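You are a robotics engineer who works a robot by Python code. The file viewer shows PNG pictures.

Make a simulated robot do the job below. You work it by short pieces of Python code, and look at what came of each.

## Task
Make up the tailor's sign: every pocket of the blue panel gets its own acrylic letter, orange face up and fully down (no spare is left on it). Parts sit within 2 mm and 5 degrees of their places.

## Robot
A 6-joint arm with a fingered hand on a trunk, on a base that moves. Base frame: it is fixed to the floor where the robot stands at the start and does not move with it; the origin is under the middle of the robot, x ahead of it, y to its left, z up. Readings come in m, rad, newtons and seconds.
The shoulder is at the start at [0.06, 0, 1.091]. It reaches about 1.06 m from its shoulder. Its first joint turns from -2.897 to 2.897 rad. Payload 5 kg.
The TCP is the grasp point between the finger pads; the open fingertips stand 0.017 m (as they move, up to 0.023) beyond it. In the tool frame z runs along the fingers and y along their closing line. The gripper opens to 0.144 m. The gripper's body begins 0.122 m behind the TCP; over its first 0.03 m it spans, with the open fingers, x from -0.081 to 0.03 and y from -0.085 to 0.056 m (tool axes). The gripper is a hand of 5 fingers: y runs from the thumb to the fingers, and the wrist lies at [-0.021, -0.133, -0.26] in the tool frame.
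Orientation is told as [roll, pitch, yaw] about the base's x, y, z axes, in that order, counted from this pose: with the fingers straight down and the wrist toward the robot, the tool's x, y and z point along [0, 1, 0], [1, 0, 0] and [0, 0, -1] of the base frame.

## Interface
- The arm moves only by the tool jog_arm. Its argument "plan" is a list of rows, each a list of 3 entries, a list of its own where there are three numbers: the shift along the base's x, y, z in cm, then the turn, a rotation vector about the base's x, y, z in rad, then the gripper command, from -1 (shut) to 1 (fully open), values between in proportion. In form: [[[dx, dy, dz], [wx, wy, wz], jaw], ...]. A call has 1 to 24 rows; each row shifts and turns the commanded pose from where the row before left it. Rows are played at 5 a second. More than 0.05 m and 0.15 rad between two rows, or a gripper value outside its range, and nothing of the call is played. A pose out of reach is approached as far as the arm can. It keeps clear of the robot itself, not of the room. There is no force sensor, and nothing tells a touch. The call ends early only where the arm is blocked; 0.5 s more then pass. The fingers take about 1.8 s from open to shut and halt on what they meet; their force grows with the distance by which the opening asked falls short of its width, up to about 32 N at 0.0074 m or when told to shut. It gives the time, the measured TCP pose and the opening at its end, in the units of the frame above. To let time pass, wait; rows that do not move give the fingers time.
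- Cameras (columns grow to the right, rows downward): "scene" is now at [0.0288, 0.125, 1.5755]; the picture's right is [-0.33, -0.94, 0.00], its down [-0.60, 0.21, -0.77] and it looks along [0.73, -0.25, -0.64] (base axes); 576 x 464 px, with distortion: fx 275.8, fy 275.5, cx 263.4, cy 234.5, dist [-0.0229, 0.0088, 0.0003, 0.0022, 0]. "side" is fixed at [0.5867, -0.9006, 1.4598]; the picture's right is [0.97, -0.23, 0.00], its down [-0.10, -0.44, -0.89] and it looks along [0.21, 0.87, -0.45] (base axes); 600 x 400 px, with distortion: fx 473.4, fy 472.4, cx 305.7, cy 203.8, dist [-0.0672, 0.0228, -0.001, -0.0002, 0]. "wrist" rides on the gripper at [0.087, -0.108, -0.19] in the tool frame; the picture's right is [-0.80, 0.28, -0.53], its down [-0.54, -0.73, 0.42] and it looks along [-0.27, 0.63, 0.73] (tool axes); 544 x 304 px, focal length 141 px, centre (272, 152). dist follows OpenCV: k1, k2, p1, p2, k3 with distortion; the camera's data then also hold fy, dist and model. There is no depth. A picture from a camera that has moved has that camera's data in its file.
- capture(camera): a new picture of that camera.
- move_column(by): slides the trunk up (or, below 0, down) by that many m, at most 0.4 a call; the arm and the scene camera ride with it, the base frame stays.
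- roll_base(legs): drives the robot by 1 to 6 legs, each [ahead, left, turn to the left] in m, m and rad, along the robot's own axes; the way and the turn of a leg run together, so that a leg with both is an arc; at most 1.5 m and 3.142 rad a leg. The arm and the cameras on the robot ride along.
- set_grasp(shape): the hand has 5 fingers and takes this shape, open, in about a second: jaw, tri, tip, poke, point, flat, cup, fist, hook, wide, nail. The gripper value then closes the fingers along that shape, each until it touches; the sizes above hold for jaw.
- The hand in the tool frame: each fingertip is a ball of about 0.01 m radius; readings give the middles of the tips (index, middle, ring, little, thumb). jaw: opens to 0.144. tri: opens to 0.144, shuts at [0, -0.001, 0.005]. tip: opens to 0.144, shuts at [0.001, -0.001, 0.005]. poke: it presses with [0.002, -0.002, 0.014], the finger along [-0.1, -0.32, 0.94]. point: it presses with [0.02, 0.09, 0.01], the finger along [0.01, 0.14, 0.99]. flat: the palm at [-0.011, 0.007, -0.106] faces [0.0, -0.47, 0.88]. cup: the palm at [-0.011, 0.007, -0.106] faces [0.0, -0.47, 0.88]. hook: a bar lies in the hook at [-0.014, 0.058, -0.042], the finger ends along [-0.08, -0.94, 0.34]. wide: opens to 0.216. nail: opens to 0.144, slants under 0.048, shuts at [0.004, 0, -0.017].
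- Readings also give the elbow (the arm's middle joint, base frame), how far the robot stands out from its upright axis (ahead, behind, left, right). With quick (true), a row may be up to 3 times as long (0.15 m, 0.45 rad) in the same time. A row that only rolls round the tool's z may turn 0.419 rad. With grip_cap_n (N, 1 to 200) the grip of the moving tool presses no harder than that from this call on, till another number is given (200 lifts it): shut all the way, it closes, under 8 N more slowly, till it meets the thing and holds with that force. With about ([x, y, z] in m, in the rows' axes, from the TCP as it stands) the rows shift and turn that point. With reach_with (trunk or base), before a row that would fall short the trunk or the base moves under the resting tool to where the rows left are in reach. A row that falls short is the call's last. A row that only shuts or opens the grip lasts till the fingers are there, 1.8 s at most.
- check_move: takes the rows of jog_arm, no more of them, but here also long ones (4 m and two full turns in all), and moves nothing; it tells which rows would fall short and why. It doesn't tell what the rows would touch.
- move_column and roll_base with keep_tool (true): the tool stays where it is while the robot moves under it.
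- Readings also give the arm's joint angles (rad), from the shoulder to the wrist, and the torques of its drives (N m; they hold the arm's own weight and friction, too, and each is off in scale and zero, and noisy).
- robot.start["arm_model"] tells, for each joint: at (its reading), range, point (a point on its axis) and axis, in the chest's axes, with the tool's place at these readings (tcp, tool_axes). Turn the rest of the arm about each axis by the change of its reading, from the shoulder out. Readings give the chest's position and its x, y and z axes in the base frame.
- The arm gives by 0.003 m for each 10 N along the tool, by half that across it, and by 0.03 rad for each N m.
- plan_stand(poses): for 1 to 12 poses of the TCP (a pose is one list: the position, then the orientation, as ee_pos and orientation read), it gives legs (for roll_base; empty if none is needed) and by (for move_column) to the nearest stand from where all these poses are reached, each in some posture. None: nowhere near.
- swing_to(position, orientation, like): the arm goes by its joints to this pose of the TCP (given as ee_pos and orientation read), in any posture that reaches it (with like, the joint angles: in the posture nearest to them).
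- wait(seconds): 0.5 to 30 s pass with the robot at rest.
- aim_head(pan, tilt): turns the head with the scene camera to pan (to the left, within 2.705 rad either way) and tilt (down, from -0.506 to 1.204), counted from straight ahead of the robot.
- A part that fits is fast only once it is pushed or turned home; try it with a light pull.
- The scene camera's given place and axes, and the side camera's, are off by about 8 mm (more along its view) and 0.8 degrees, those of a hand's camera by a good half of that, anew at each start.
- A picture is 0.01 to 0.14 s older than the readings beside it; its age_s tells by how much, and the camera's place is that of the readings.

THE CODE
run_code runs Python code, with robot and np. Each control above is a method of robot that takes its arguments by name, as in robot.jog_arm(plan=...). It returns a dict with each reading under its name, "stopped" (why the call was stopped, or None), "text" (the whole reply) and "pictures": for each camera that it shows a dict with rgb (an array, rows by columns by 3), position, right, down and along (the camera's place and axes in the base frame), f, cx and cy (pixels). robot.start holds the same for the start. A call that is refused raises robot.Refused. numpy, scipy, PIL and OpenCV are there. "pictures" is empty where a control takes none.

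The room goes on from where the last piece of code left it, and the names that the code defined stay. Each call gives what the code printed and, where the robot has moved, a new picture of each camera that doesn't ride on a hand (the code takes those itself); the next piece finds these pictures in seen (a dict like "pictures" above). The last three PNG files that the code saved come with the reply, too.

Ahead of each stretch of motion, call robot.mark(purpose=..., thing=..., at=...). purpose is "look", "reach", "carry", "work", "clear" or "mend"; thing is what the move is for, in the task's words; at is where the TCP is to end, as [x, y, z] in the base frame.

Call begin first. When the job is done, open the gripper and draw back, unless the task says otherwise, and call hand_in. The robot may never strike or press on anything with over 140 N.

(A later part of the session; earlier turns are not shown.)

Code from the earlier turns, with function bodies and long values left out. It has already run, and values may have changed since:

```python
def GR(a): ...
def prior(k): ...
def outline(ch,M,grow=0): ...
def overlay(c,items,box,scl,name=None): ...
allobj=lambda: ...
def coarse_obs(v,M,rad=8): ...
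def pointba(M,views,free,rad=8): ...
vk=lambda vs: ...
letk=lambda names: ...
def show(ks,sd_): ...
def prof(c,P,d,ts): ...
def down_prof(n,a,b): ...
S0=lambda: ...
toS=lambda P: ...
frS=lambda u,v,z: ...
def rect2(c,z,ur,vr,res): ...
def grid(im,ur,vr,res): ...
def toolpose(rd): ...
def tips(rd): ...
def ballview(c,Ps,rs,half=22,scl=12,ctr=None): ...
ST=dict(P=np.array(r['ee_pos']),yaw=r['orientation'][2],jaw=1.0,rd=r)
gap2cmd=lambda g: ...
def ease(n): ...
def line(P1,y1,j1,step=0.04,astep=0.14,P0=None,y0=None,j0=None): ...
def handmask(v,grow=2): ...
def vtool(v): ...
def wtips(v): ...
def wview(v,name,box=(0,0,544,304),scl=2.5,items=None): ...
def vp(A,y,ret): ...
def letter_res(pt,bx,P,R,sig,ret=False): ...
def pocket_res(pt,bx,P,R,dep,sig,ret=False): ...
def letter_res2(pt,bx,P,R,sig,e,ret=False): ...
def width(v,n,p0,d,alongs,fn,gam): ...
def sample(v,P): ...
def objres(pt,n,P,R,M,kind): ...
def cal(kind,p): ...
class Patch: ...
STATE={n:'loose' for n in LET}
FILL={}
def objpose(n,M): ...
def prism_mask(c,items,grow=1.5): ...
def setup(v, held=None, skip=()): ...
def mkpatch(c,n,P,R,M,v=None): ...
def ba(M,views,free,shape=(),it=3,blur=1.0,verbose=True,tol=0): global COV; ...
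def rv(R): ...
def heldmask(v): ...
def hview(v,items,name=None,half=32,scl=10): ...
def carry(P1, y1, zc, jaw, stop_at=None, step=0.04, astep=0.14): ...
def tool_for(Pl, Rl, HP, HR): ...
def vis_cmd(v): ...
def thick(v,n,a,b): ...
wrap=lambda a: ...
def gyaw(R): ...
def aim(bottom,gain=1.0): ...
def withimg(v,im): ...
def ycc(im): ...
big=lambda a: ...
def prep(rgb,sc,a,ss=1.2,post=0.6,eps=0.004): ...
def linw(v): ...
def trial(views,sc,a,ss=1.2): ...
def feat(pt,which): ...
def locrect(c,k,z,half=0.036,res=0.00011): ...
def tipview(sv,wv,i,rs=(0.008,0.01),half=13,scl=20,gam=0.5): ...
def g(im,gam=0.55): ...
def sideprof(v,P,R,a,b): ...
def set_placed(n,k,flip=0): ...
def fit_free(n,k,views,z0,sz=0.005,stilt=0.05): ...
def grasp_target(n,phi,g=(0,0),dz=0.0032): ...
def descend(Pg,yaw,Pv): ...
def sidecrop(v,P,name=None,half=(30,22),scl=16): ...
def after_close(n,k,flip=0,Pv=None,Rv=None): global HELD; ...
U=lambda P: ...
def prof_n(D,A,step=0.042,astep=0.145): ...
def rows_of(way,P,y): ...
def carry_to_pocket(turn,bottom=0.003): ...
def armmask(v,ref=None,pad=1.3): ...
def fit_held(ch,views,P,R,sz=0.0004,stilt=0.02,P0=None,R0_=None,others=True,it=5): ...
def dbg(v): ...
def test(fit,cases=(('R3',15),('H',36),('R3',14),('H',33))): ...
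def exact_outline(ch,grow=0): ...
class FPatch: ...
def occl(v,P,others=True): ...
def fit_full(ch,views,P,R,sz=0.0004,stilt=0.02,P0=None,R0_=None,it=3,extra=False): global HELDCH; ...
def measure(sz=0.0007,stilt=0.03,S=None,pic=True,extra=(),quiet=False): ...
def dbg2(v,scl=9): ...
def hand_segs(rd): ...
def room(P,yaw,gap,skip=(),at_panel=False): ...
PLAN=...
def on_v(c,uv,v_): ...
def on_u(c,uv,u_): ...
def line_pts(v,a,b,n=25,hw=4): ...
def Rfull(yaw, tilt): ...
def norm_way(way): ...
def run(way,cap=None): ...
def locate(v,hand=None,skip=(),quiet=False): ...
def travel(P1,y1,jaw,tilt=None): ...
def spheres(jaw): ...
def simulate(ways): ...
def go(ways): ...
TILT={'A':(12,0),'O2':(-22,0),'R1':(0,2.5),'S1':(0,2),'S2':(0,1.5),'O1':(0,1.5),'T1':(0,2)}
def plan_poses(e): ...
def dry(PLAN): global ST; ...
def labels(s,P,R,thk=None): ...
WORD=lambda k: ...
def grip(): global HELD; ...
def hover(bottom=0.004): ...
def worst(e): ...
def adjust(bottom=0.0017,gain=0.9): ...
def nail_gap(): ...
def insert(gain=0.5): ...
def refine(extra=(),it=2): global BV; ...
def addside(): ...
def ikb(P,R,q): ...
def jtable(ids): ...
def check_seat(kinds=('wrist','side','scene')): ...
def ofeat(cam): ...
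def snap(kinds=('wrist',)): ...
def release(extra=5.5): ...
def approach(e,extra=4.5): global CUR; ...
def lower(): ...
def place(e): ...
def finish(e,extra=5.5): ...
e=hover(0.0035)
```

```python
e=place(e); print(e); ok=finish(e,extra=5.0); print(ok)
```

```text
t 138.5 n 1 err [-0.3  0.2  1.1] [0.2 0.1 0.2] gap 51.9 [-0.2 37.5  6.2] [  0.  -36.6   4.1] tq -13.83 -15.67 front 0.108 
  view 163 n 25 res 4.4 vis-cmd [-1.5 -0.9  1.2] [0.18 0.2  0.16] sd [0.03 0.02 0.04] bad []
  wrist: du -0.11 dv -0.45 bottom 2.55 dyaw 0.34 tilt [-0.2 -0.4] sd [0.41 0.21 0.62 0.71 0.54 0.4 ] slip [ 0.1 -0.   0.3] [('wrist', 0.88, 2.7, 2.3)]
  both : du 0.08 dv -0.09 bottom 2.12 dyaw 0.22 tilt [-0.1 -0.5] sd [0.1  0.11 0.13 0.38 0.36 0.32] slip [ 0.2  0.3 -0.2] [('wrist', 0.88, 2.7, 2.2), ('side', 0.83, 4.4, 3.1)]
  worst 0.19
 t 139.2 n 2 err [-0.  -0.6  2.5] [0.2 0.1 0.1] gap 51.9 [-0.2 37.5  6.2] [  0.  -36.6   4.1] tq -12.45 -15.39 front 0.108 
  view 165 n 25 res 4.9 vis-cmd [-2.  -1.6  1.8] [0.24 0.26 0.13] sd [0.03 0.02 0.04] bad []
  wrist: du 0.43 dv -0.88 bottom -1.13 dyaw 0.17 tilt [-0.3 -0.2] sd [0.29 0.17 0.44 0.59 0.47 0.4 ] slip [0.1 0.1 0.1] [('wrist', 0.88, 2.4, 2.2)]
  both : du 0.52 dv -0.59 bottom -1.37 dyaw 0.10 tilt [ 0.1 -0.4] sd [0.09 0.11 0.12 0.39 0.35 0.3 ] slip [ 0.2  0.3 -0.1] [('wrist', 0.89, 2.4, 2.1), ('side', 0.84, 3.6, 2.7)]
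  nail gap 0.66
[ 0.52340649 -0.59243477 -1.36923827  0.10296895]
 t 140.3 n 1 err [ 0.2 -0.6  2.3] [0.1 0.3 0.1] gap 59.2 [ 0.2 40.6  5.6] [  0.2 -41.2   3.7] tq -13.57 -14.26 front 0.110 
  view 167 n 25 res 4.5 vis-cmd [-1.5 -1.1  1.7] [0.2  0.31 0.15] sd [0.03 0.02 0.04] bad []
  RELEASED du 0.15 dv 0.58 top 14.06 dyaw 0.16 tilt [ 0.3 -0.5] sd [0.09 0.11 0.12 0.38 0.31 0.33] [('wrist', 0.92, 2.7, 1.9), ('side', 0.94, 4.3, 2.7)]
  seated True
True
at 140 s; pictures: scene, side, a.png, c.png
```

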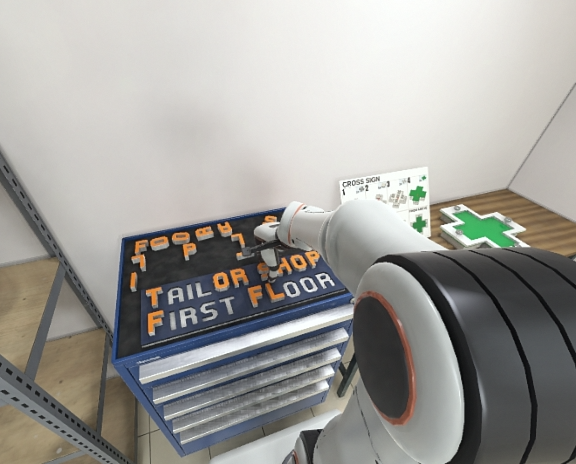

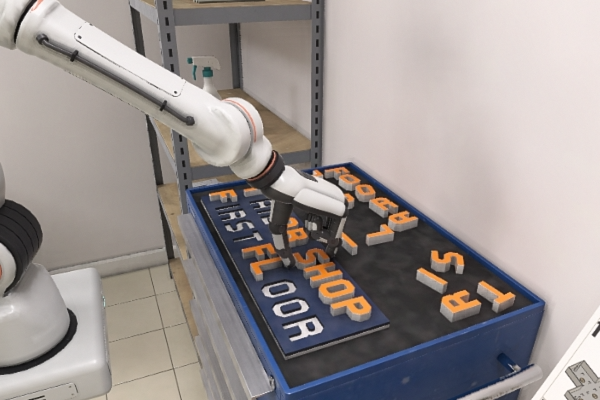

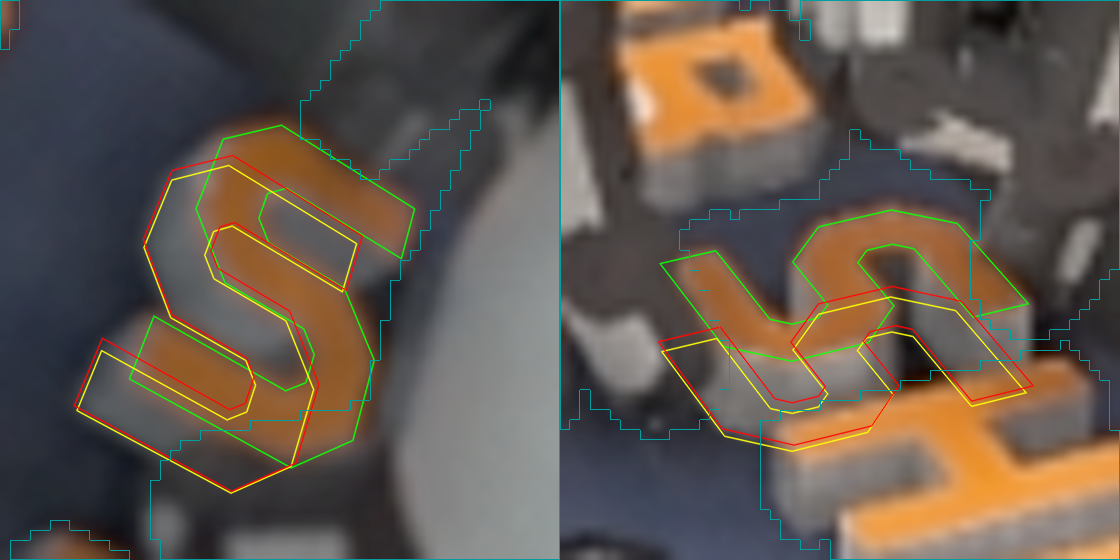

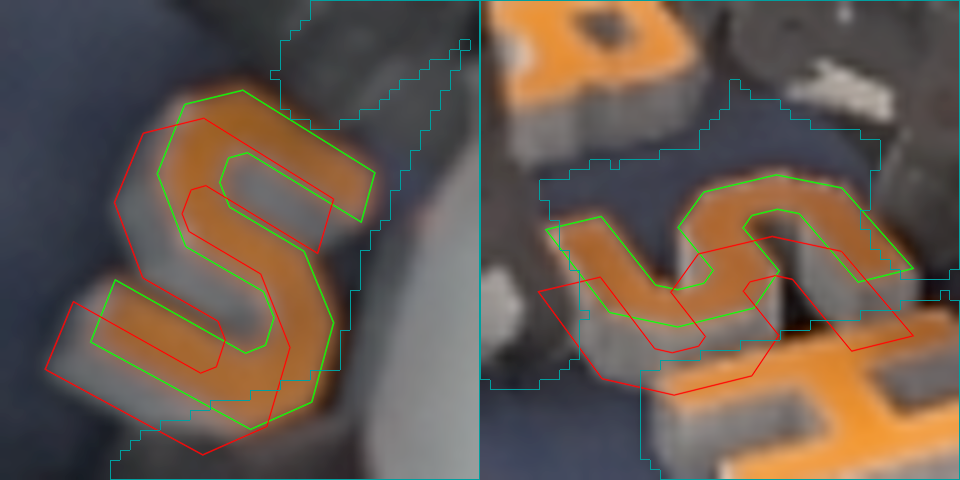

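```python
print(PLAN[8]); approach(PLAN[8])
```

```text
('R1', 'R_2b', -90, (0, 5), 39.2, 0, 5)
R1 -> R_2b room [(32.9, 'P1'), (16.4, 'rim')]
  sim {'err': 0.0, 'smin': 0.044, 'dq': 0.12, 'vmax': 0.3452, 'umin': -0.163}
 t 144.2 n 15 err [-1.6  0.1  1.6] [ 0.   0.  -0.4] gap 43.7 [-0.6 32.   6.2] [  0.3 -33.    3.9] tq -30.3 -16.63 front 0.348 
  view 169 n 10 res 3.2 vis-cmd [-1.2 -0.7  0.2] [-0.04  0.17 -0.37] sd [0.04 0.03 0.05] bad []
  letter vs model [-0.07  0.36 -0.01] 0.13 [('wrist', 0.77, 3.0, 1.8)]
  sim {'err': 0.0, 'smin': 0.064, 'dq': 0.03, 'vmax': 0.3453, 'umin': -0.163}
 t 145.1 n 3 err [-0.8  0.4  1. ] [-0.1  0.1 -0.5] gap 43.7 [-0.6 32.   6.2] [  0.3 -33.    3.9] tq -31.18 -16.84 front 0.348 
  view 170 n 10 res 2.9 vis-cmd [-1.3 -0.9  1.8] [-0.02  0.27 -0.39] sd [0.03 0.03 0.04] bad []
  to target (tool axes) [0.2 0.1 1.5]
at 145 s; pictures: scene, side
```

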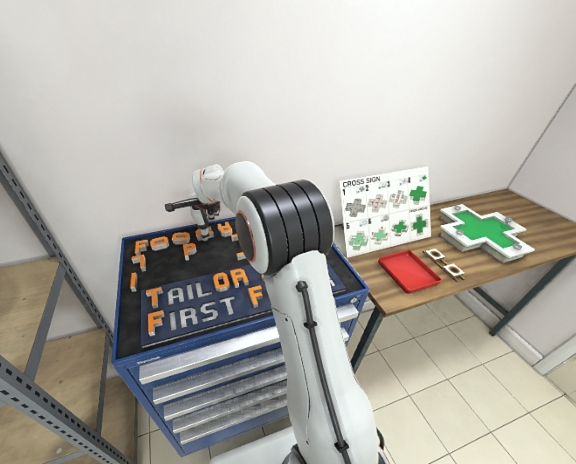

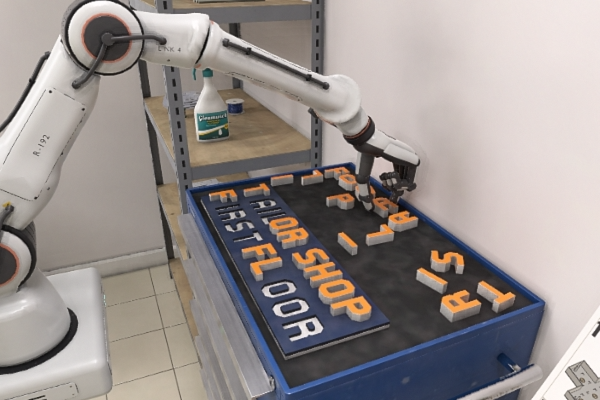

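```python
grip(); e=hover(0.0035); print(e)
```

```text
t 146.4 n 2 err [-1.5  0.7  1.1] [ 0.  -0.  -0.4] gap 37.9 [ 0.6 27.7  5. ] [  0.  -27.8   4.5] tq -30.59 -17.17 front 0.345 
  view 172 n 9 res 3.3 vis-cmd [-1.9 -0.6  0.8] [-0.06  0.18 -0.37] sd [0.03 0.03 0.04] bad []
  moved (tool axes) [ 0.71  0.26 -0.44] [0.29 0.37 0.41] [('wrist', 0.72, 5.0, 2.2), ('side', 0.56, 6.8, 2.6)]
  in hand [-4.9   1.06  2.61]
  room at pocket [(36.8, 'O4'), (50.8, 'P2')]
  sim {'err': 0.0, 'smin': 0.065, 'dq': 0.23, 'vmax': 0.3434, 'umin': -0.163}
 t 151.1 n 21 err [-2.2 -0.6  1.9] [ 0.1  0.1 -0.2] gap 37.6 [-0.6 27.4  5.5] [  0.  -27.8   4.5] tq -15.61 -13.86 front 0.070 
  view 174 n 9 res 3.8 vis-cmd [-2.4 -0.7  1.9] [ 0.1   0.01 -0.19] sd [0.03 0.03 0.13] bad [('O_2a', 18), ('O_2b', 17)]
  wrist: du 0.06 dv -0.95 bottom 4.89 dyaw -0.19 tilt [0.3 0.3] sd [0.25 0.51 0.68 0.81 0.93 0.69] slip [ 0.1  0.1 -0. ] [('wrist', 0.72, 4.0, 2.8)]
  both : du 0.37 dv -1.34 bottom 4.50 dyaw -0.21 tilt [ 0.2 -0.4] sd [0.08 0.15 0.14 0.48 0.42 0.29] slip [ 0.2 -0.2 -0.4] [('wrist', 0.72, 3.9, 2.7), ('side', 0.35, 5.6, 3.4)]
[ 0.37360751 -1.33815347  4.49683791 -0.20969385]
at 151 s; pictures: scene, side, b.png, a.png
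```

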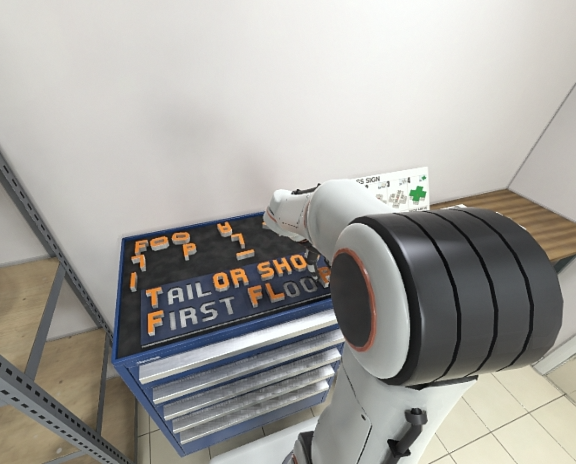

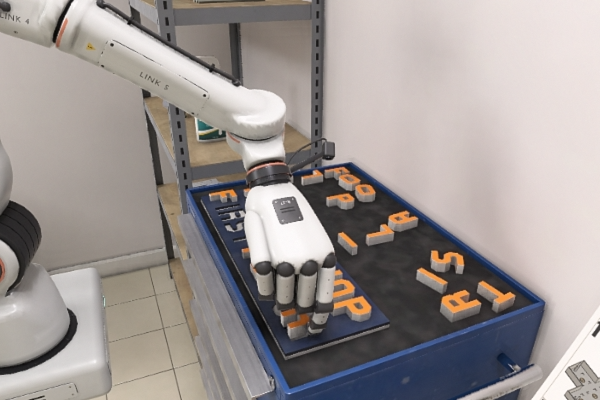

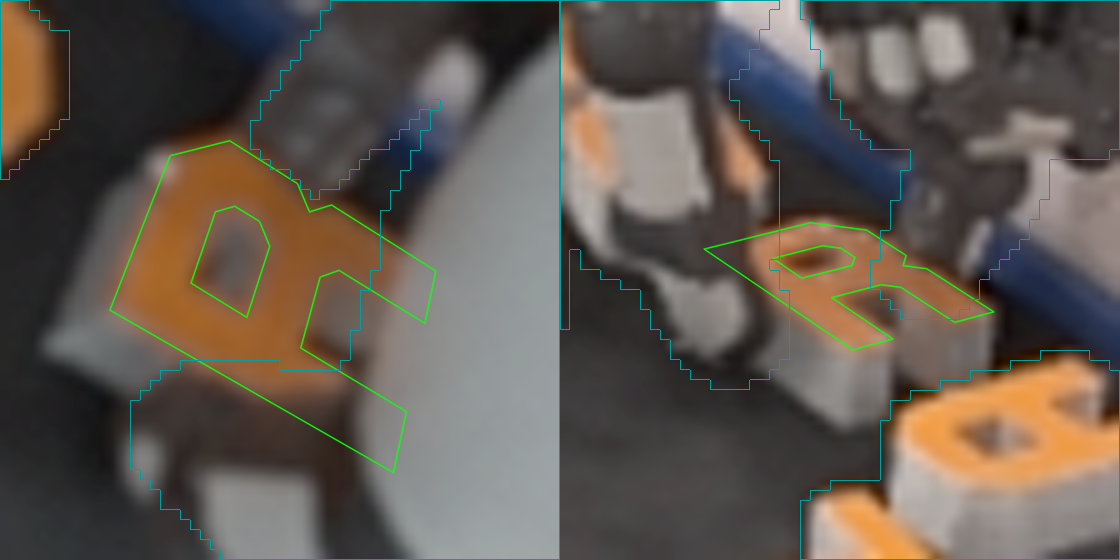

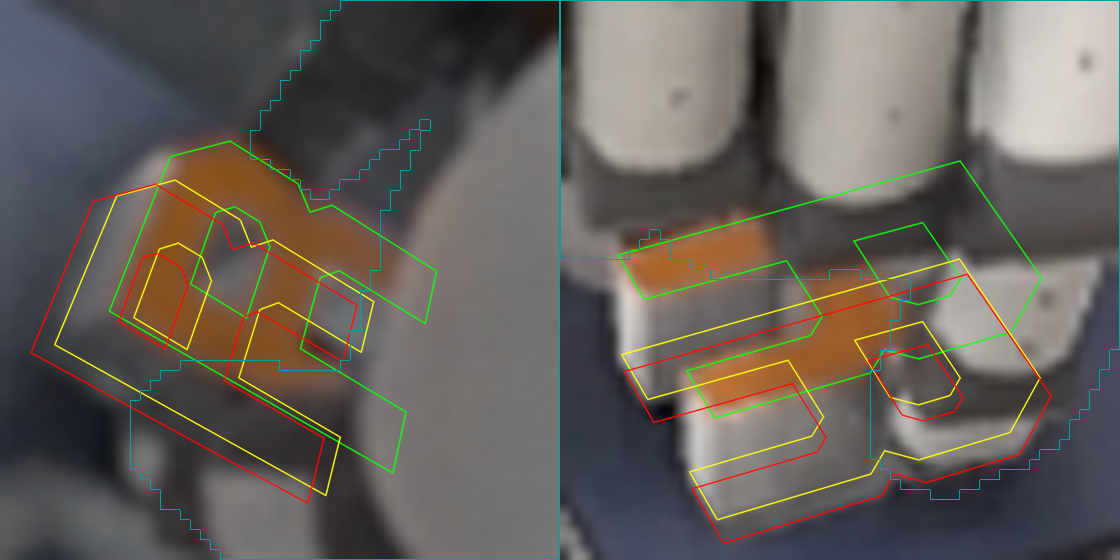

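```python
e=place(e); print(e); ok=finish(e); print(ok)
```

```text
t 152.3 n 1 err [-0.8  0.4  0.6] [ 0.1  0.1 -0.3] gap 37.6 [-0.6 27.4  5.5] [  0.  -27.8   4.5] tq -15.54 -14.42 front 0.073 
  view 176 n 8 res 2.9 vis-cmd [-1.9 -0.5  0.3] [ 0.17 -0.11 -0.27] sd [0.03 0.03 0.11] bad [('O_2a', 18), ('O_2b', 16)]
  wrist: du -0.73 dv 1.08 bottom 0.98 dyaw -0.34 tilt [ 1. -0.] sd [0.28 0.6  0.71 0.87 0.92 0.7 ] slip [-0.3  0.3  0.5] [('wrist', 0.72, 4.1, 2.9)]
  both : du -0.49 dv 0.91 bottom 0.75 dyaw -0.39 tilt [ 1.  -0.3] sd [0.08 0.15 0.17 0.53 0.4  0.3 ] slip [-0.2  0.1  0.3] [('wrist', 0.71, 3.9, 2.9), ('side', 0.33, 5.0, 2.8)]
  worst 1.04
 t 152.9 n 2 err [ 0.1 -0.4  0.4] [ 0.1  0.2 -0.1] gap 37.6 [-0.6 27.4  5.5] [  0.  -27.8   4.5] tq -15.23 -13.27 front 0.071 
  view 178 n 9 res 4.1 vis-cmd [-1.4  0.1  1. ] [ 0.15 -0.01 -0.15] sd [0.03 0.03 0.11] bad [('O_2a', 18), ('O_2b', 16)]
  wrist: du -0.43 dv 0.82 bottom 0.47 dyaw 0.44 tilt [ 0.8 -0.2] sd [0.31 0.54 0.83 0.81 0.83 0.6 ] slip [-0.1  0.2  0.2] [('wrist', 0.72, 3.1, 2.6)]
  both : du -0.23 dv 0.48 bottom 0.01 dyaw 0.00 tilt [ 0.8 -0.3] sd [0.08 0.17 0.15 0.53 0.44 0.27] slip [ 0.1 -0.2 -0.3] [('wrist', 0.72, 3.1, 2.7), ('side', 0.35, 4.7, 3.3)]
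  nail gap 0.77
[-0.22524401  0.47704338  0.00828383  0.00134814]
  NOT IN
False
at 153 s; pictures: scene, side, a.png
```

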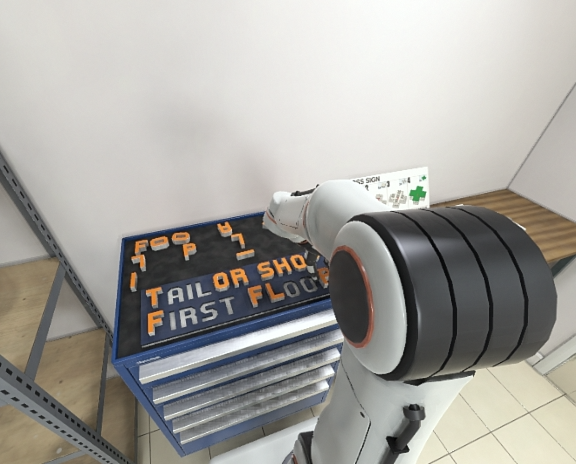

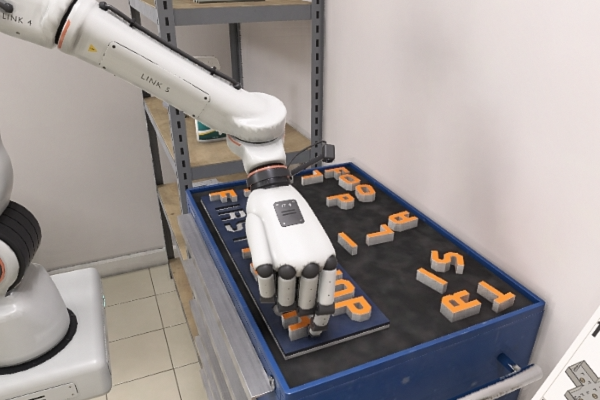

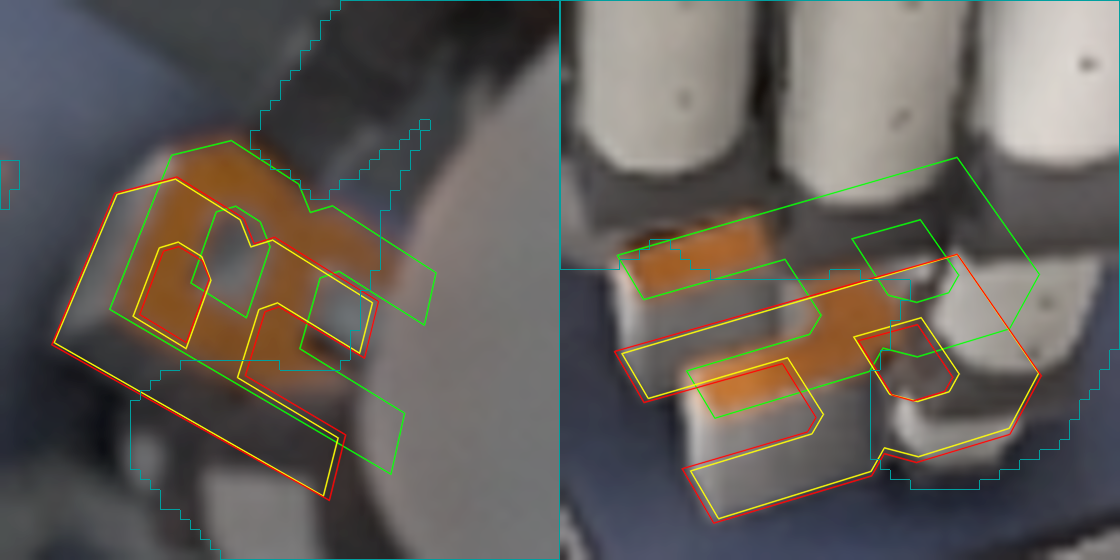

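```python
P1,y1=aim(0,0.9); P1[2]=ST['P'][2]-0.0011
run([(P1,y1,-1.0)]); e=measure(quiet=True,sz=0.0015); print(e, nail_gap()*1000)
```

```text
t 153.6 n 1 err [ 0.5 -0.4  1.2] [ 0.1  0.2 -0.1] gap 37.6 [-0.6 27.4  5.5] [  0.  -27.8   4.5] tq -14.72 -13.07 front 0.071 
  view 180 n 8 res 3.0 vis-cmd [-0.7 -0.7  1.2] [ 0.2  -0.07 -0.09] sd [0.03 0.03 0.11] bad [('O_2a', 18), ('O_2b', 16)]
  wrist: du 0.66 dv 0.92 bottom -0.48 dyaw 0.57 tilt [ 1.1 -0.3] sd [0.22 0.43 0.6  0.76 0.85 0.64] slip [-0.1  0.1  0.1] [('wrist', 0.72, 3.2, 2.7)]
  both : du 0.33 dv 0.70 bottom -0.49 dyaw -0.05 tilt [ 0.9 -0.2] sd [0.08 0.15 0.17 0.54 0.4  0.27] slip [-0.3 -0.   0.1] [('wrist', 0.72, 3.2, 2.8), ('side', 0.35, 4.6, 3.2)]
[ 0.33422034  0.70027017 -0.48600637 -0.0452113 ] -0.09817675781030252
at 154 s; pictures: scene, side, a.png
```

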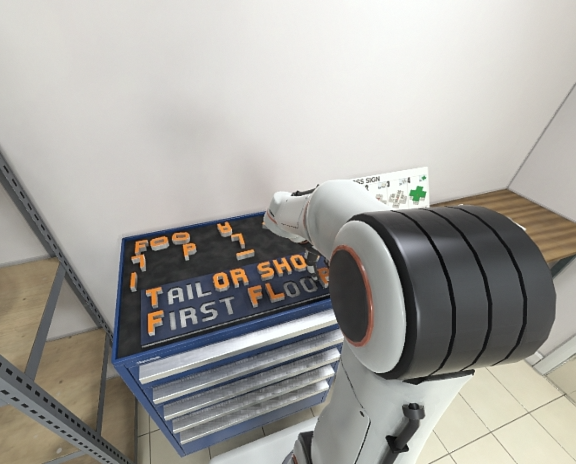

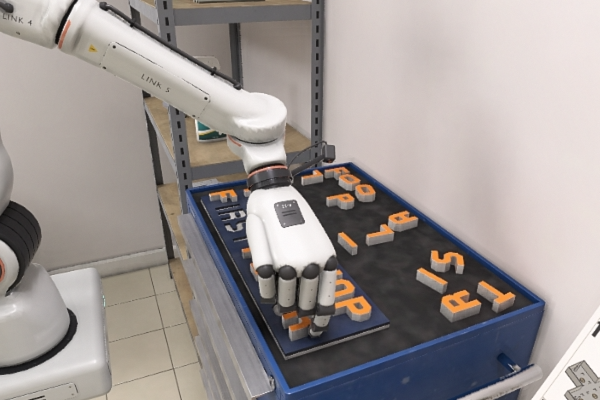

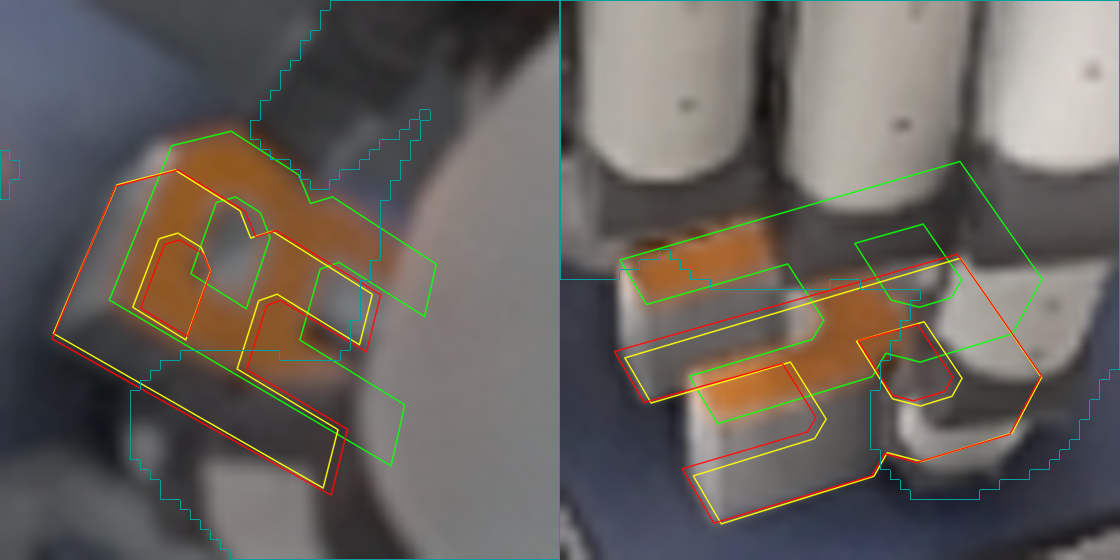

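```python
P1,y1=aim(0,1.0); P1[2]=ST['P'][2]
print((P1-ST['P'])*1000)
run([(P1,ST['yaw'],-1.0)]); e=measure(quiet=True,sz=0.0015); print(e, nail_gap()*1000)
```

```text
[-0.74887491  0.21133855  0.        ]
 t 153.8 n 1 err [ 1.3 -0.6  1.2] [ 0.1  0.2 -0.1] gap 37.9 [-0.6 27.4  5.5] [  0.  -27.8   4.5] tq -14.65 -13.0 front 0.071 
  view 182 n 9 res 3.3 vis-cmd [-0.3 -0.2  1.3] [ 0.16 -0.02 -0.17] sd [0.03 0.03 0.12] bad [('O_2a', 18), ('O_2b', 16)]
  wrist: du 0.22 dv 0.55 bottom -0.71 dyaw -0.08 tilt [0.9 0.2] sd [0.18 0.41 0.58 0.72 0.72 0.55] slip [ 0.4  0.  -0.3] [('wrist', 0.72, 2.8, 2.5)]
  both : du 0.11 dv 0.50 bottom -0.55 dyaw -0.36 tilt [ 0.9 -0.2] sd [0.08 0.15 0.13 0.5  0.45 0.27] slip [ 0.2 -0.  -0.1] [('wrist', 0.73, 2.7, 2.5), ('side', 0.35, 5.1, 2.9)]
[ 0.11119385  0.49643043 -0.55052986 -0.36345096] 0.0421353226746253
at 154 s; pictures: scene, side, a.png
```

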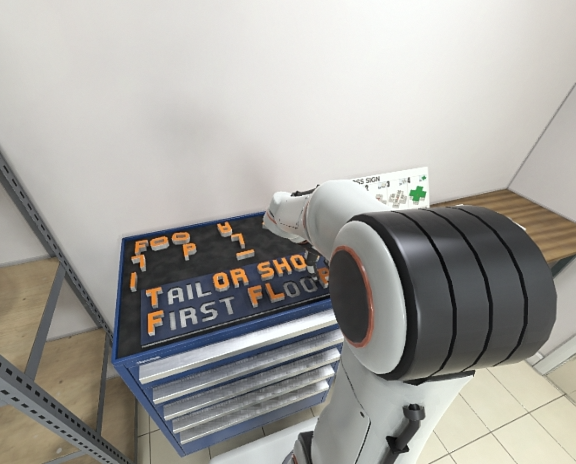

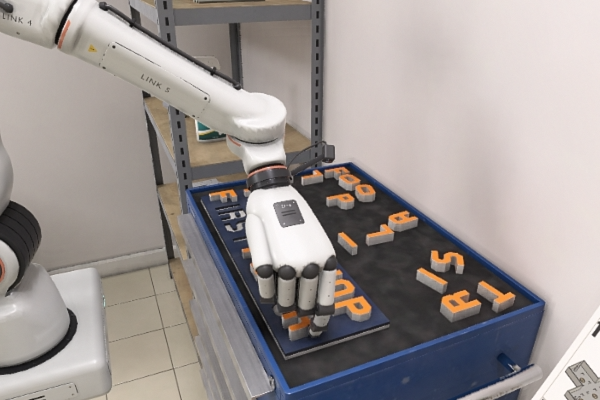

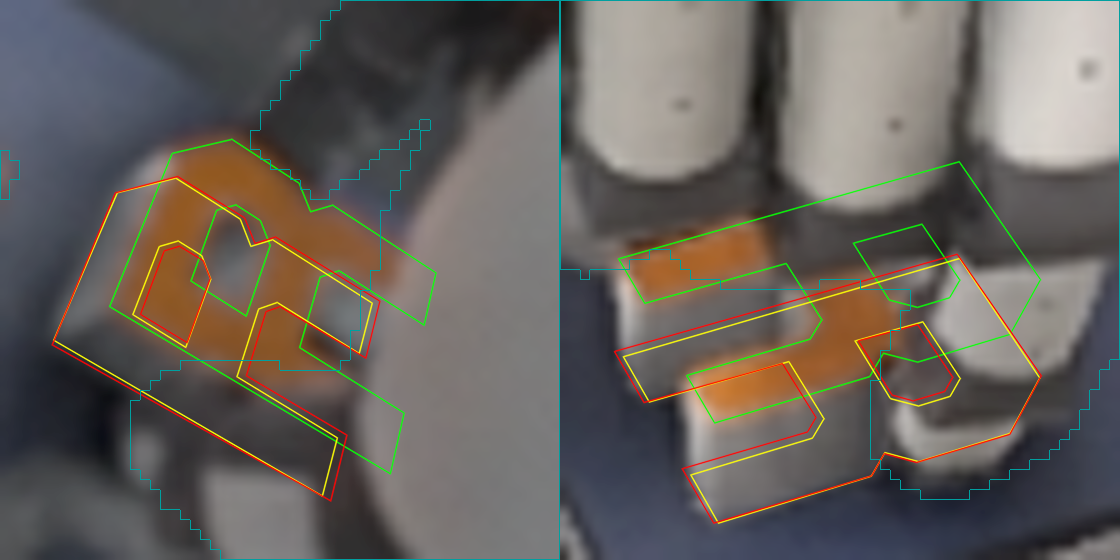

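```python
ok=release(5.5); print(ok)
```

```text
t 155.1 n 1 err [0.2 0.3 2.5] [ 0.   0.1 -0.2] gap 46.0 [-0.2 32.3  4.9] [ -0.1 -32.8   4.5] tq -15.12 -13.78 front 0.070 
  view 184 n 9 res 3.6 vis-cmd [-0.8  0.2  0.8] [ 0.13  0.05 -0.22] sd [0.03 0.02 0.12] bad [('O_2a', 18), ('O_2b', 17)]
  RELEASED du -0.03 dv -0.30 top 13.77 dyaw -0.68 tilt [-0.5 -0. ] sd [0.1  0.15 0.17 0.51 0.58 0.33] [('wrist', 0.78, 2.4, 2.4), ('side', 0.5, 8.5, 5.7)]
True
at 155 s; pictures: scene, side, c.png
```

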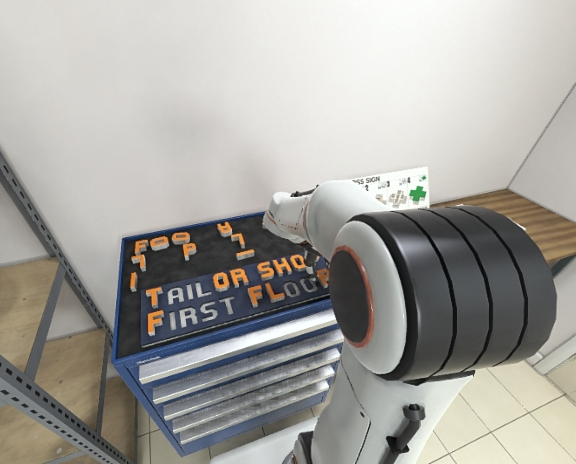

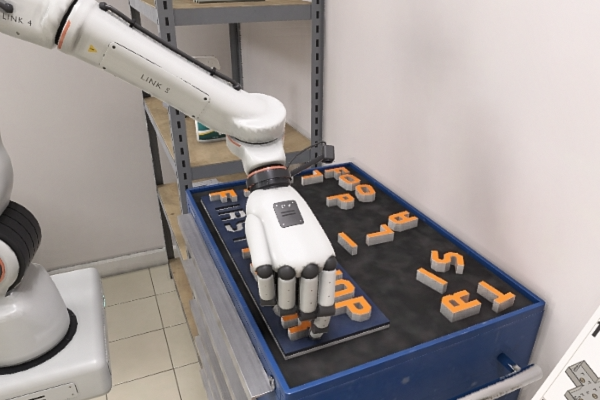

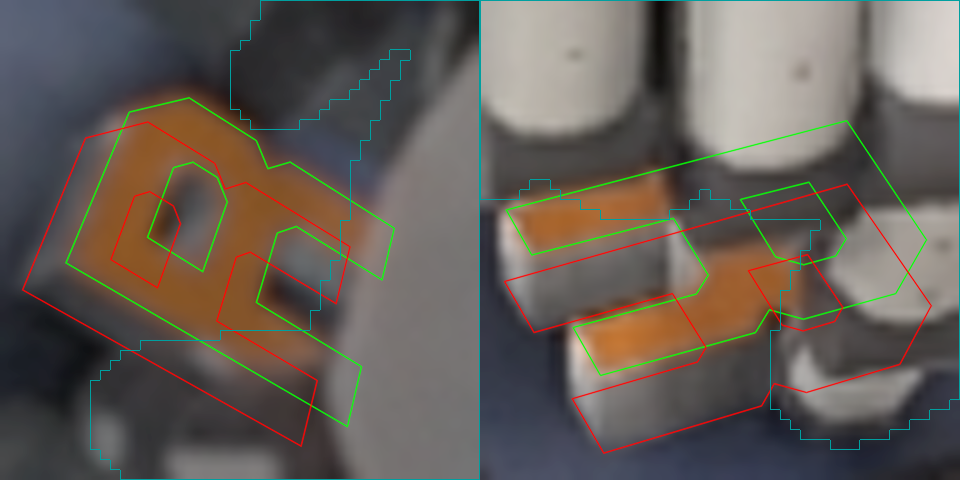

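```python
print(STATE, FILL); print(PLAN[9]); assert STATE['R1']!='held'; approach(PLAN[9])
```

```text
{'F1': 'loose', 'O1': 'loose', 'O2': 'loose', 'R1': 'placed', 'A': 'loose', 'S1': 'placed', 'S2': 'loose', 'T1': 'loose', 'L1': 'loose', 'O3': 'placed', 'P1': 'loose', 'L2': 'placed', 'L3': 'loose', 'O4': 'placed', 'I1': 'loose', 'R2': 'loose', 'I2': 'loose', 'F2': 'placed', 'T2': 'placed', 'P2': 'placed', 'I3': 'loose', 'F3': 'placed', 'R3': 'placed', 'H': 'placed'} {'R_1': 'R3', 'H_1': 'H', 'T_1': 'T2', 'P_1': 'P2', 'O_1b': 'O4', 'F_2b': 'F3', 'F_2a': 'F2', 'O_1a': 'O3', 'L_2': 'L2', 'S_1': 'S1', 'R_2b': 'R1'}
('O1', 'O_2a', -90, (0, 0), 39.2, 0, 5)
O1 -> O_2a room [(40.0, 'O2'), (22.6, 'rim')]
  sim {'err': 0.0, 'smin': 0.079, 'dq': 0.17, 'vmax': 0.3399, 'umin': -0.31}
 t 160.4 n 21 err [-0.7 -0.3  1.4] [-0.1  0.1 -0.2] gap 43.5 [ 1.2 31.7  5.5] [  0.3 -33.8   4.4] tq -31.93 -17.78 front 0.342 
  view 186 n 8 res 3.9 vis-cmd [-1.4 -0.8 -0.1] [-0.15 -0.03 -0.32] sd [0.07 0.05 0.13] bad []
  letter vs model [-0.07  0.21  0.  ] 0.12 [('wrist', 0.78, 2.8, 2.1)]
  sim {'err': 0.0, 'smin': 0.074, 'dq': 0.02, 'vmax': 0.3401, 'umin': -0.31}
 t 161.5 n 3 err [-1.  -1.1  1.3] [-0.3  0.2 -0.2] gap 43.5 [ 1.2 31.7  5.5] [  0.3 -33.8   4.4] tq -32.3 -17.0 front 0.343 
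  view 187 n 8 res 3.1 vis-cmd [-0.8 -0.7  0.5] [-0.22  0.06 -0.36] sd [0.04 0.03 0.09] bad []
  to target (tool axes) [ 0.1 -0.5  0.3]
at 161 s; pictures: scene, side
```

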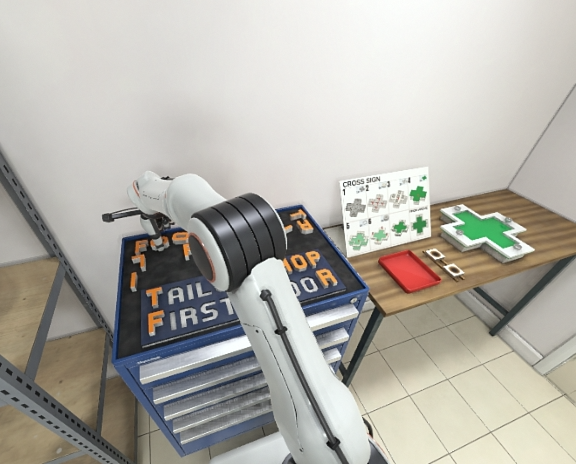

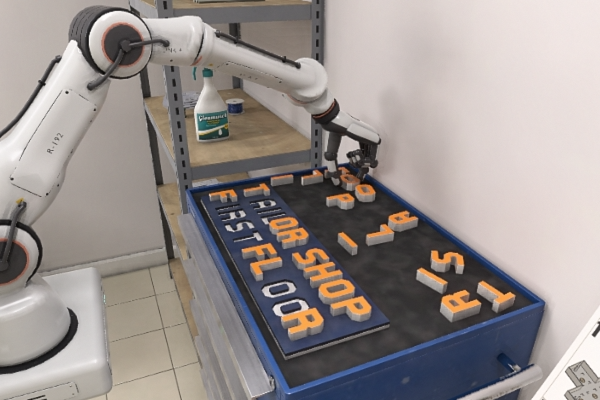

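```python
grip(); e=hover(0.0035); print(e)
```

```text
t 162.6 n 1 err [-0.8 -1.1  1.4] [-0.3  0.1 -0.2] gap 38.0 [-0.2 28.6  5.6] [ -0.1 -27.8   2.9] tq -32.24 -16.98 front 0.341 
  view 189 n 7 res 2.5 vis-cmd [-1.3 -1.3  0. ] [-0.21  0.06 -0.37] sd [0.04 0.03 0.1 ] bad []
  moved (tool axes) [ 0.29  1.69 -0.24] [-0.22  0.21  0.48] [('wrist', 0.77, 2.3, 2.4), ('side', 0.28, 3.8, 4.0)]
  in hand [0.74 1.89 3.33]
  room at pocket [(6.4, 'L2'), (44.6, 'H')]
  sim {'err': 0.0, 'smin': 0.075, 'dq': 0.19, 'vmax': 0.338, 'umin': -0.31}
 t 167.9 n 21 err [-0.   1.7  0.3] [-0.2  0.2 -0. ] gap 37.9 [-0.2 28.6  5.6] [ -0.1 -27.8   2.9] tq -13.78 -13.63 front 0.066 
  view 191 n 14 res 3.5 vis-cmd [-1.7 -0.5  0.7] [-0.18  0.11  0.05] sd [0.02 0.02 0.06] bad []
  wrist: du -0.10 dv -0.47 bottom 3.79 dyaw -0.21 tilt [0.2 0.3] sd [0.25 0.52 0.67 0.84 1.02 0.92] slip [-0.  -0.   0.1] [('wrist', 0.76, 4.1, 2.7)]
  both : du 0.11 dv -0.82 bottom 3.80 dyaw -0.82 tilt [-0.2 -0.3] sd [0.12 0.16 0.18 0.68 0.57 0.53] slip [-0.  -0.2  0.1] [('wrist', 0.77, 3.9, 2.7), ('side', 0.25, 4.4, 2.4)]
[ 0.11449417 -0.82245186  3.80213709 -0.8242095 ]
at 168 s; pictures: scene, side, b.png, a.png
```

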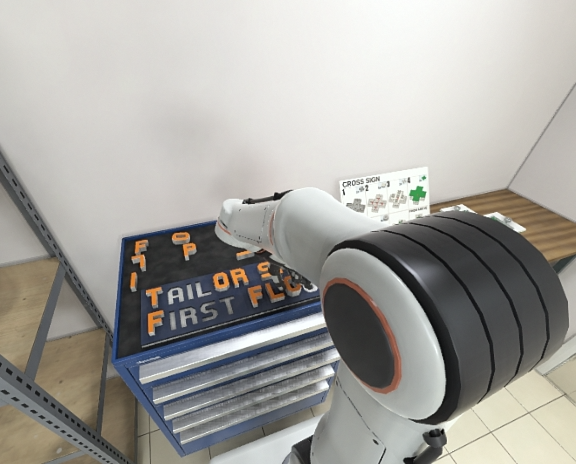

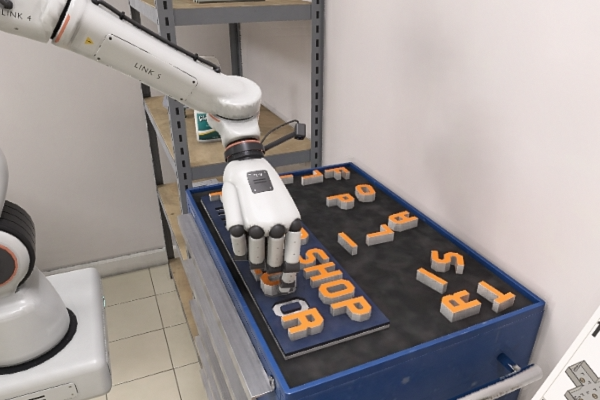

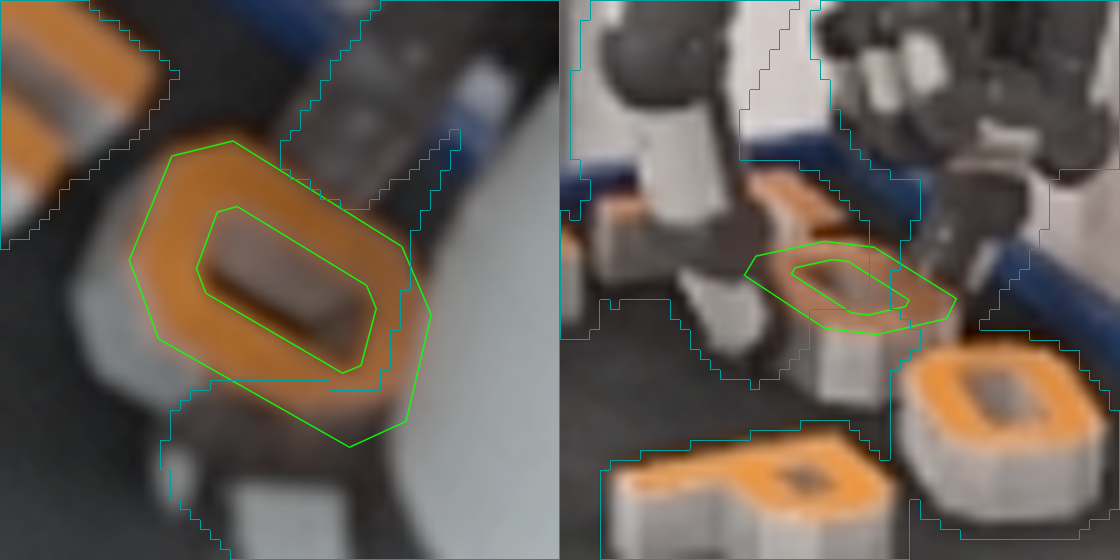

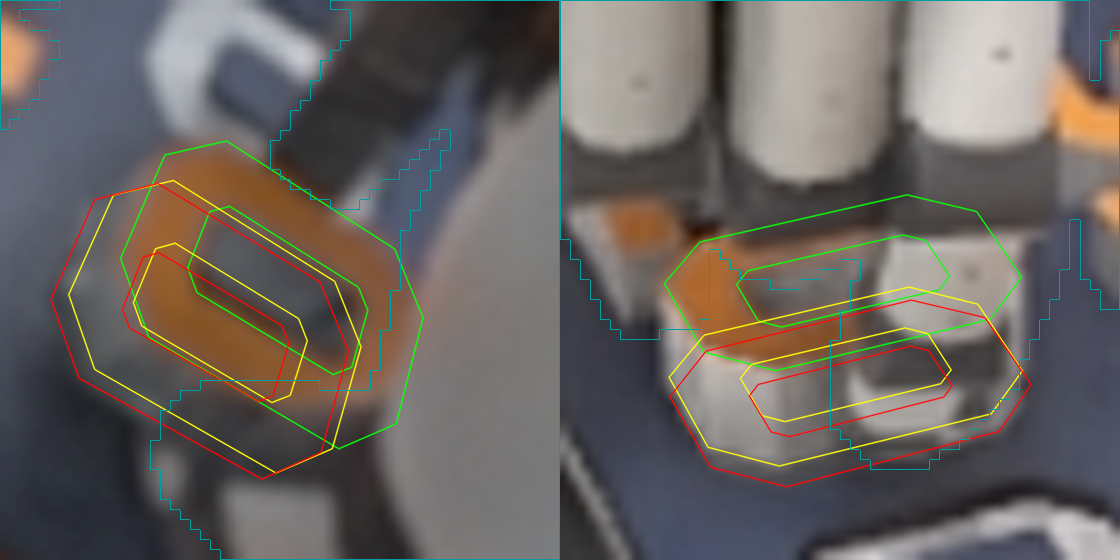

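```python
e=place(e); print(e); ok=finish(e); print(ok)
```

```text
t 168.5 n 1 err [-1.5 -1.5  1.5] [-0.2  0.3 -0.2] gap 37.9 [-0.2 28.6  5.6] [ -0.1 -27.8   2.9] tq -13.55 -13.38 front 0.066 
  view 193 n 14 res 3.3 vis-cmd [-1.5 -0.5  0.7] [-0.22  0.2  -0.18] sd [0.02 0.02 0.06] bad []
  wrist: du 0.28 dv 0.20 bottom 1.34 dyaw 0.39 tilt [-0.1 -0.1] sd [0.25 0.44 0.64 0.9  0.86 0.81] slip [ 0.3 -0.2 -0.3] [('wrist', 0.77, 4.6, 2.6)]
  both : du 0.28 dv -0.09 bottom 1.59 dyaw -0.40 tilt [-0.5 -0.7] sd [0.12 0.15 0.17 0.65 0.51 0.56] slip [ 0.1 -0.3 -0. ] [('wrist', 0.78, 4.6, 2.7), ('side', 0.28, 4.0, 2.4)]
  worst 0.47
 t 169.1 n 2 err [-0.9 -0.4  1.6] [ 0.3  0.3 -0.1] gap 37.9 [-0.2 28.6  5.6] [ -0.1 -27.8   2.9] tq -14.03 -13.0 front 0.064 
  view 195 n 13 res 3.2 vis-cmd [-1.3 -0.5  1.5] [ 0.2   0.13 -0.07] sd [0.02 0.02 0.06] bad []
  wrist: du -0.08 dv 0.51 bottom -1.08 dyaw 0.65 tilt [0.4 0.2] sd [0.35 0.61 1.01 0.87 0.92 0.72] slip [ 0.3 -0.4 -0.3] [('wrist', 0.77, 3.7, 2.6)]
  both : du -0.34 dv 0.50 bottom -0.65 dyaw 0.03 tilt [0.2 0.1] sd [0.12 0.17 0.18 0.68 0.6  0.52] slip [ 0.  -0.3  0.1] [('wrist', 0.77, 3.4, 2.6), ('side', 0.29, 4.1, 2.5)]
  nail gap 0.86
[-0.33988782  0.49754534 -0.64845887  0.02850524]
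  NOT IN
False
at 169 s; pictures: scene, side, a.png
```

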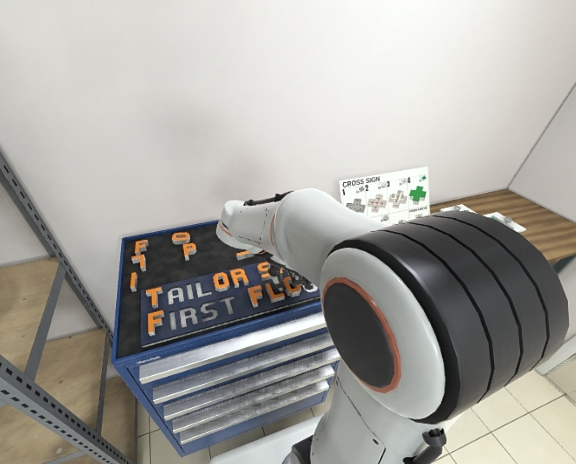

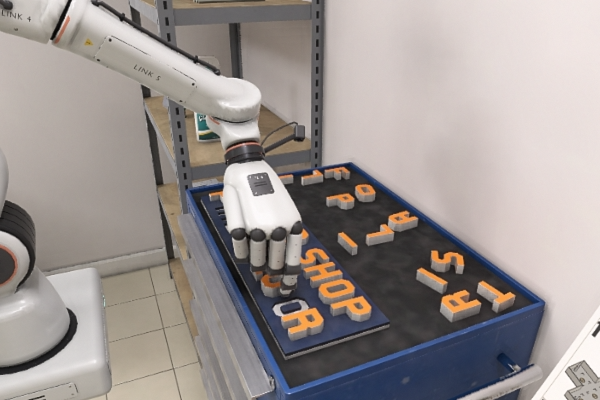

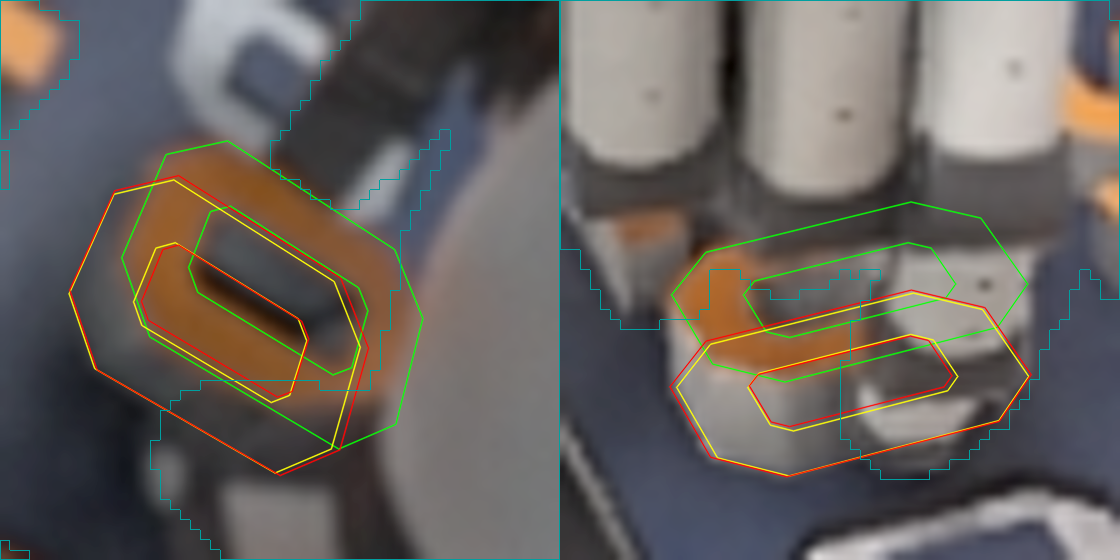

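```python
ok=release(5.5); print(ok)
```

```text
t 170.2 n 1 err [-0.7 -0.2  1.9] [ 0.3  0.2 -0. ] gap 40.1 [ 0.8 29.7  4.4] [ -0.4 -30.7   4.2] tq -13.6 -13.23 front 0.064 
  view 197 n 13 res 3.5 vis-cmd [-1.6 -0.8  1.1] [ 0.24  0.1  -0.03] sd [0.02 0.02 0.06] bad []
  RELEASED du -0.21 dv -0.33 top 14.09 dyaw 0.02 tilt [-0.2 -0.2] sd [0.11 0.14 0.16 0.54 0.58 0.49] [('wrist', 0.81, 3.0, 2.2), ('side', 0.33, 5.0, 2.5)]
True
at 170 s; pictures: scene, side, c.png
```

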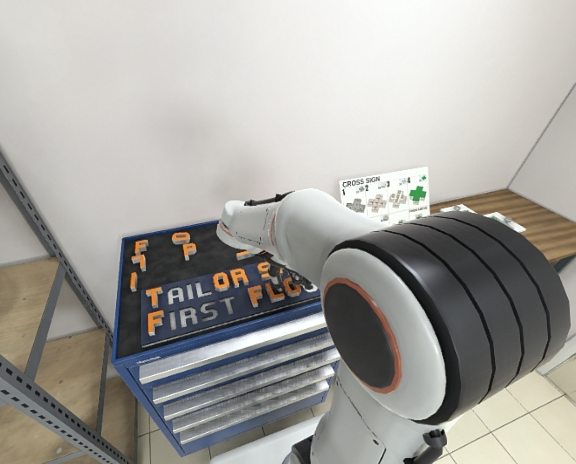

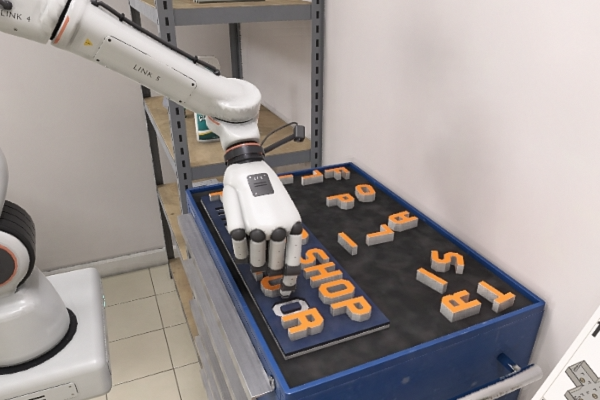

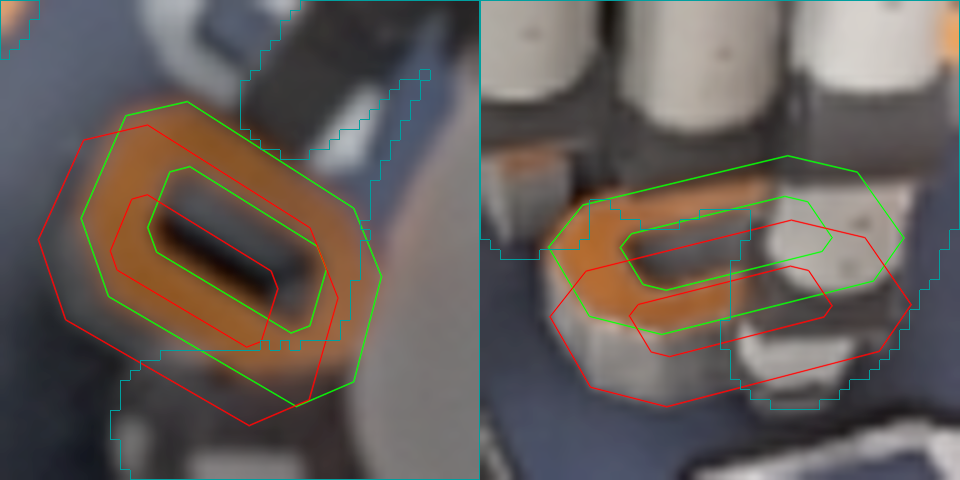

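```python
r=robot.capture(camera='wrist'); print({k:r[k] for k in r if k not in('pictures','text')}.get('finger_gap'), r['text'][:600])
refine([156,167,169,184,186,197,addside()]); print(PLAN[10])
```

```text
None taken
px 710.19±0.18; py -127.03±0.19; pth 173.97±0.65; zp 969.33±2.07; zt 976.06±2.07; zq 983.54±2.07; g 14.02±0.01; sp 27.92±0.04; rp 80.09±0.02; grow 0.64±0.01; dep 5.83±0.03; wrist.0 -0.12±1.12; wrist.1 3.93±0.90; wrist.2 -0.04±1.51; wrist.3 -0.95±0.50; wrist.4 -2.18±0.46; wrist.5 -1.05±0.59
R_1 [-0.15 -0.45] 0.27; H_1 [-0.59  0.18] 0.05; T_1 [-0.46 -0.68] -0.02; P_1 [ 0.06 -0.07] -1.26; O_1b [-0.49  0.2 ] -0.18; F_2b [-0.34 -0.35] -0.59; F_2a [ 0.23 -0.33] -0.03; O_1a [ 0.42 -0.17] -0.18; L_2 [ 0.55 -0.48] -0.45; S_1 [0.35 0.03] -0.05; R_2b [-0.14 -0.52] -0.08; O_2a [-0.19 -0.64] 0.06; 
('R2', 'R_2a', 90, (0, 5), 39.2, 0, -90)
at 170 s; pictures: none, as the robot has not moved
```

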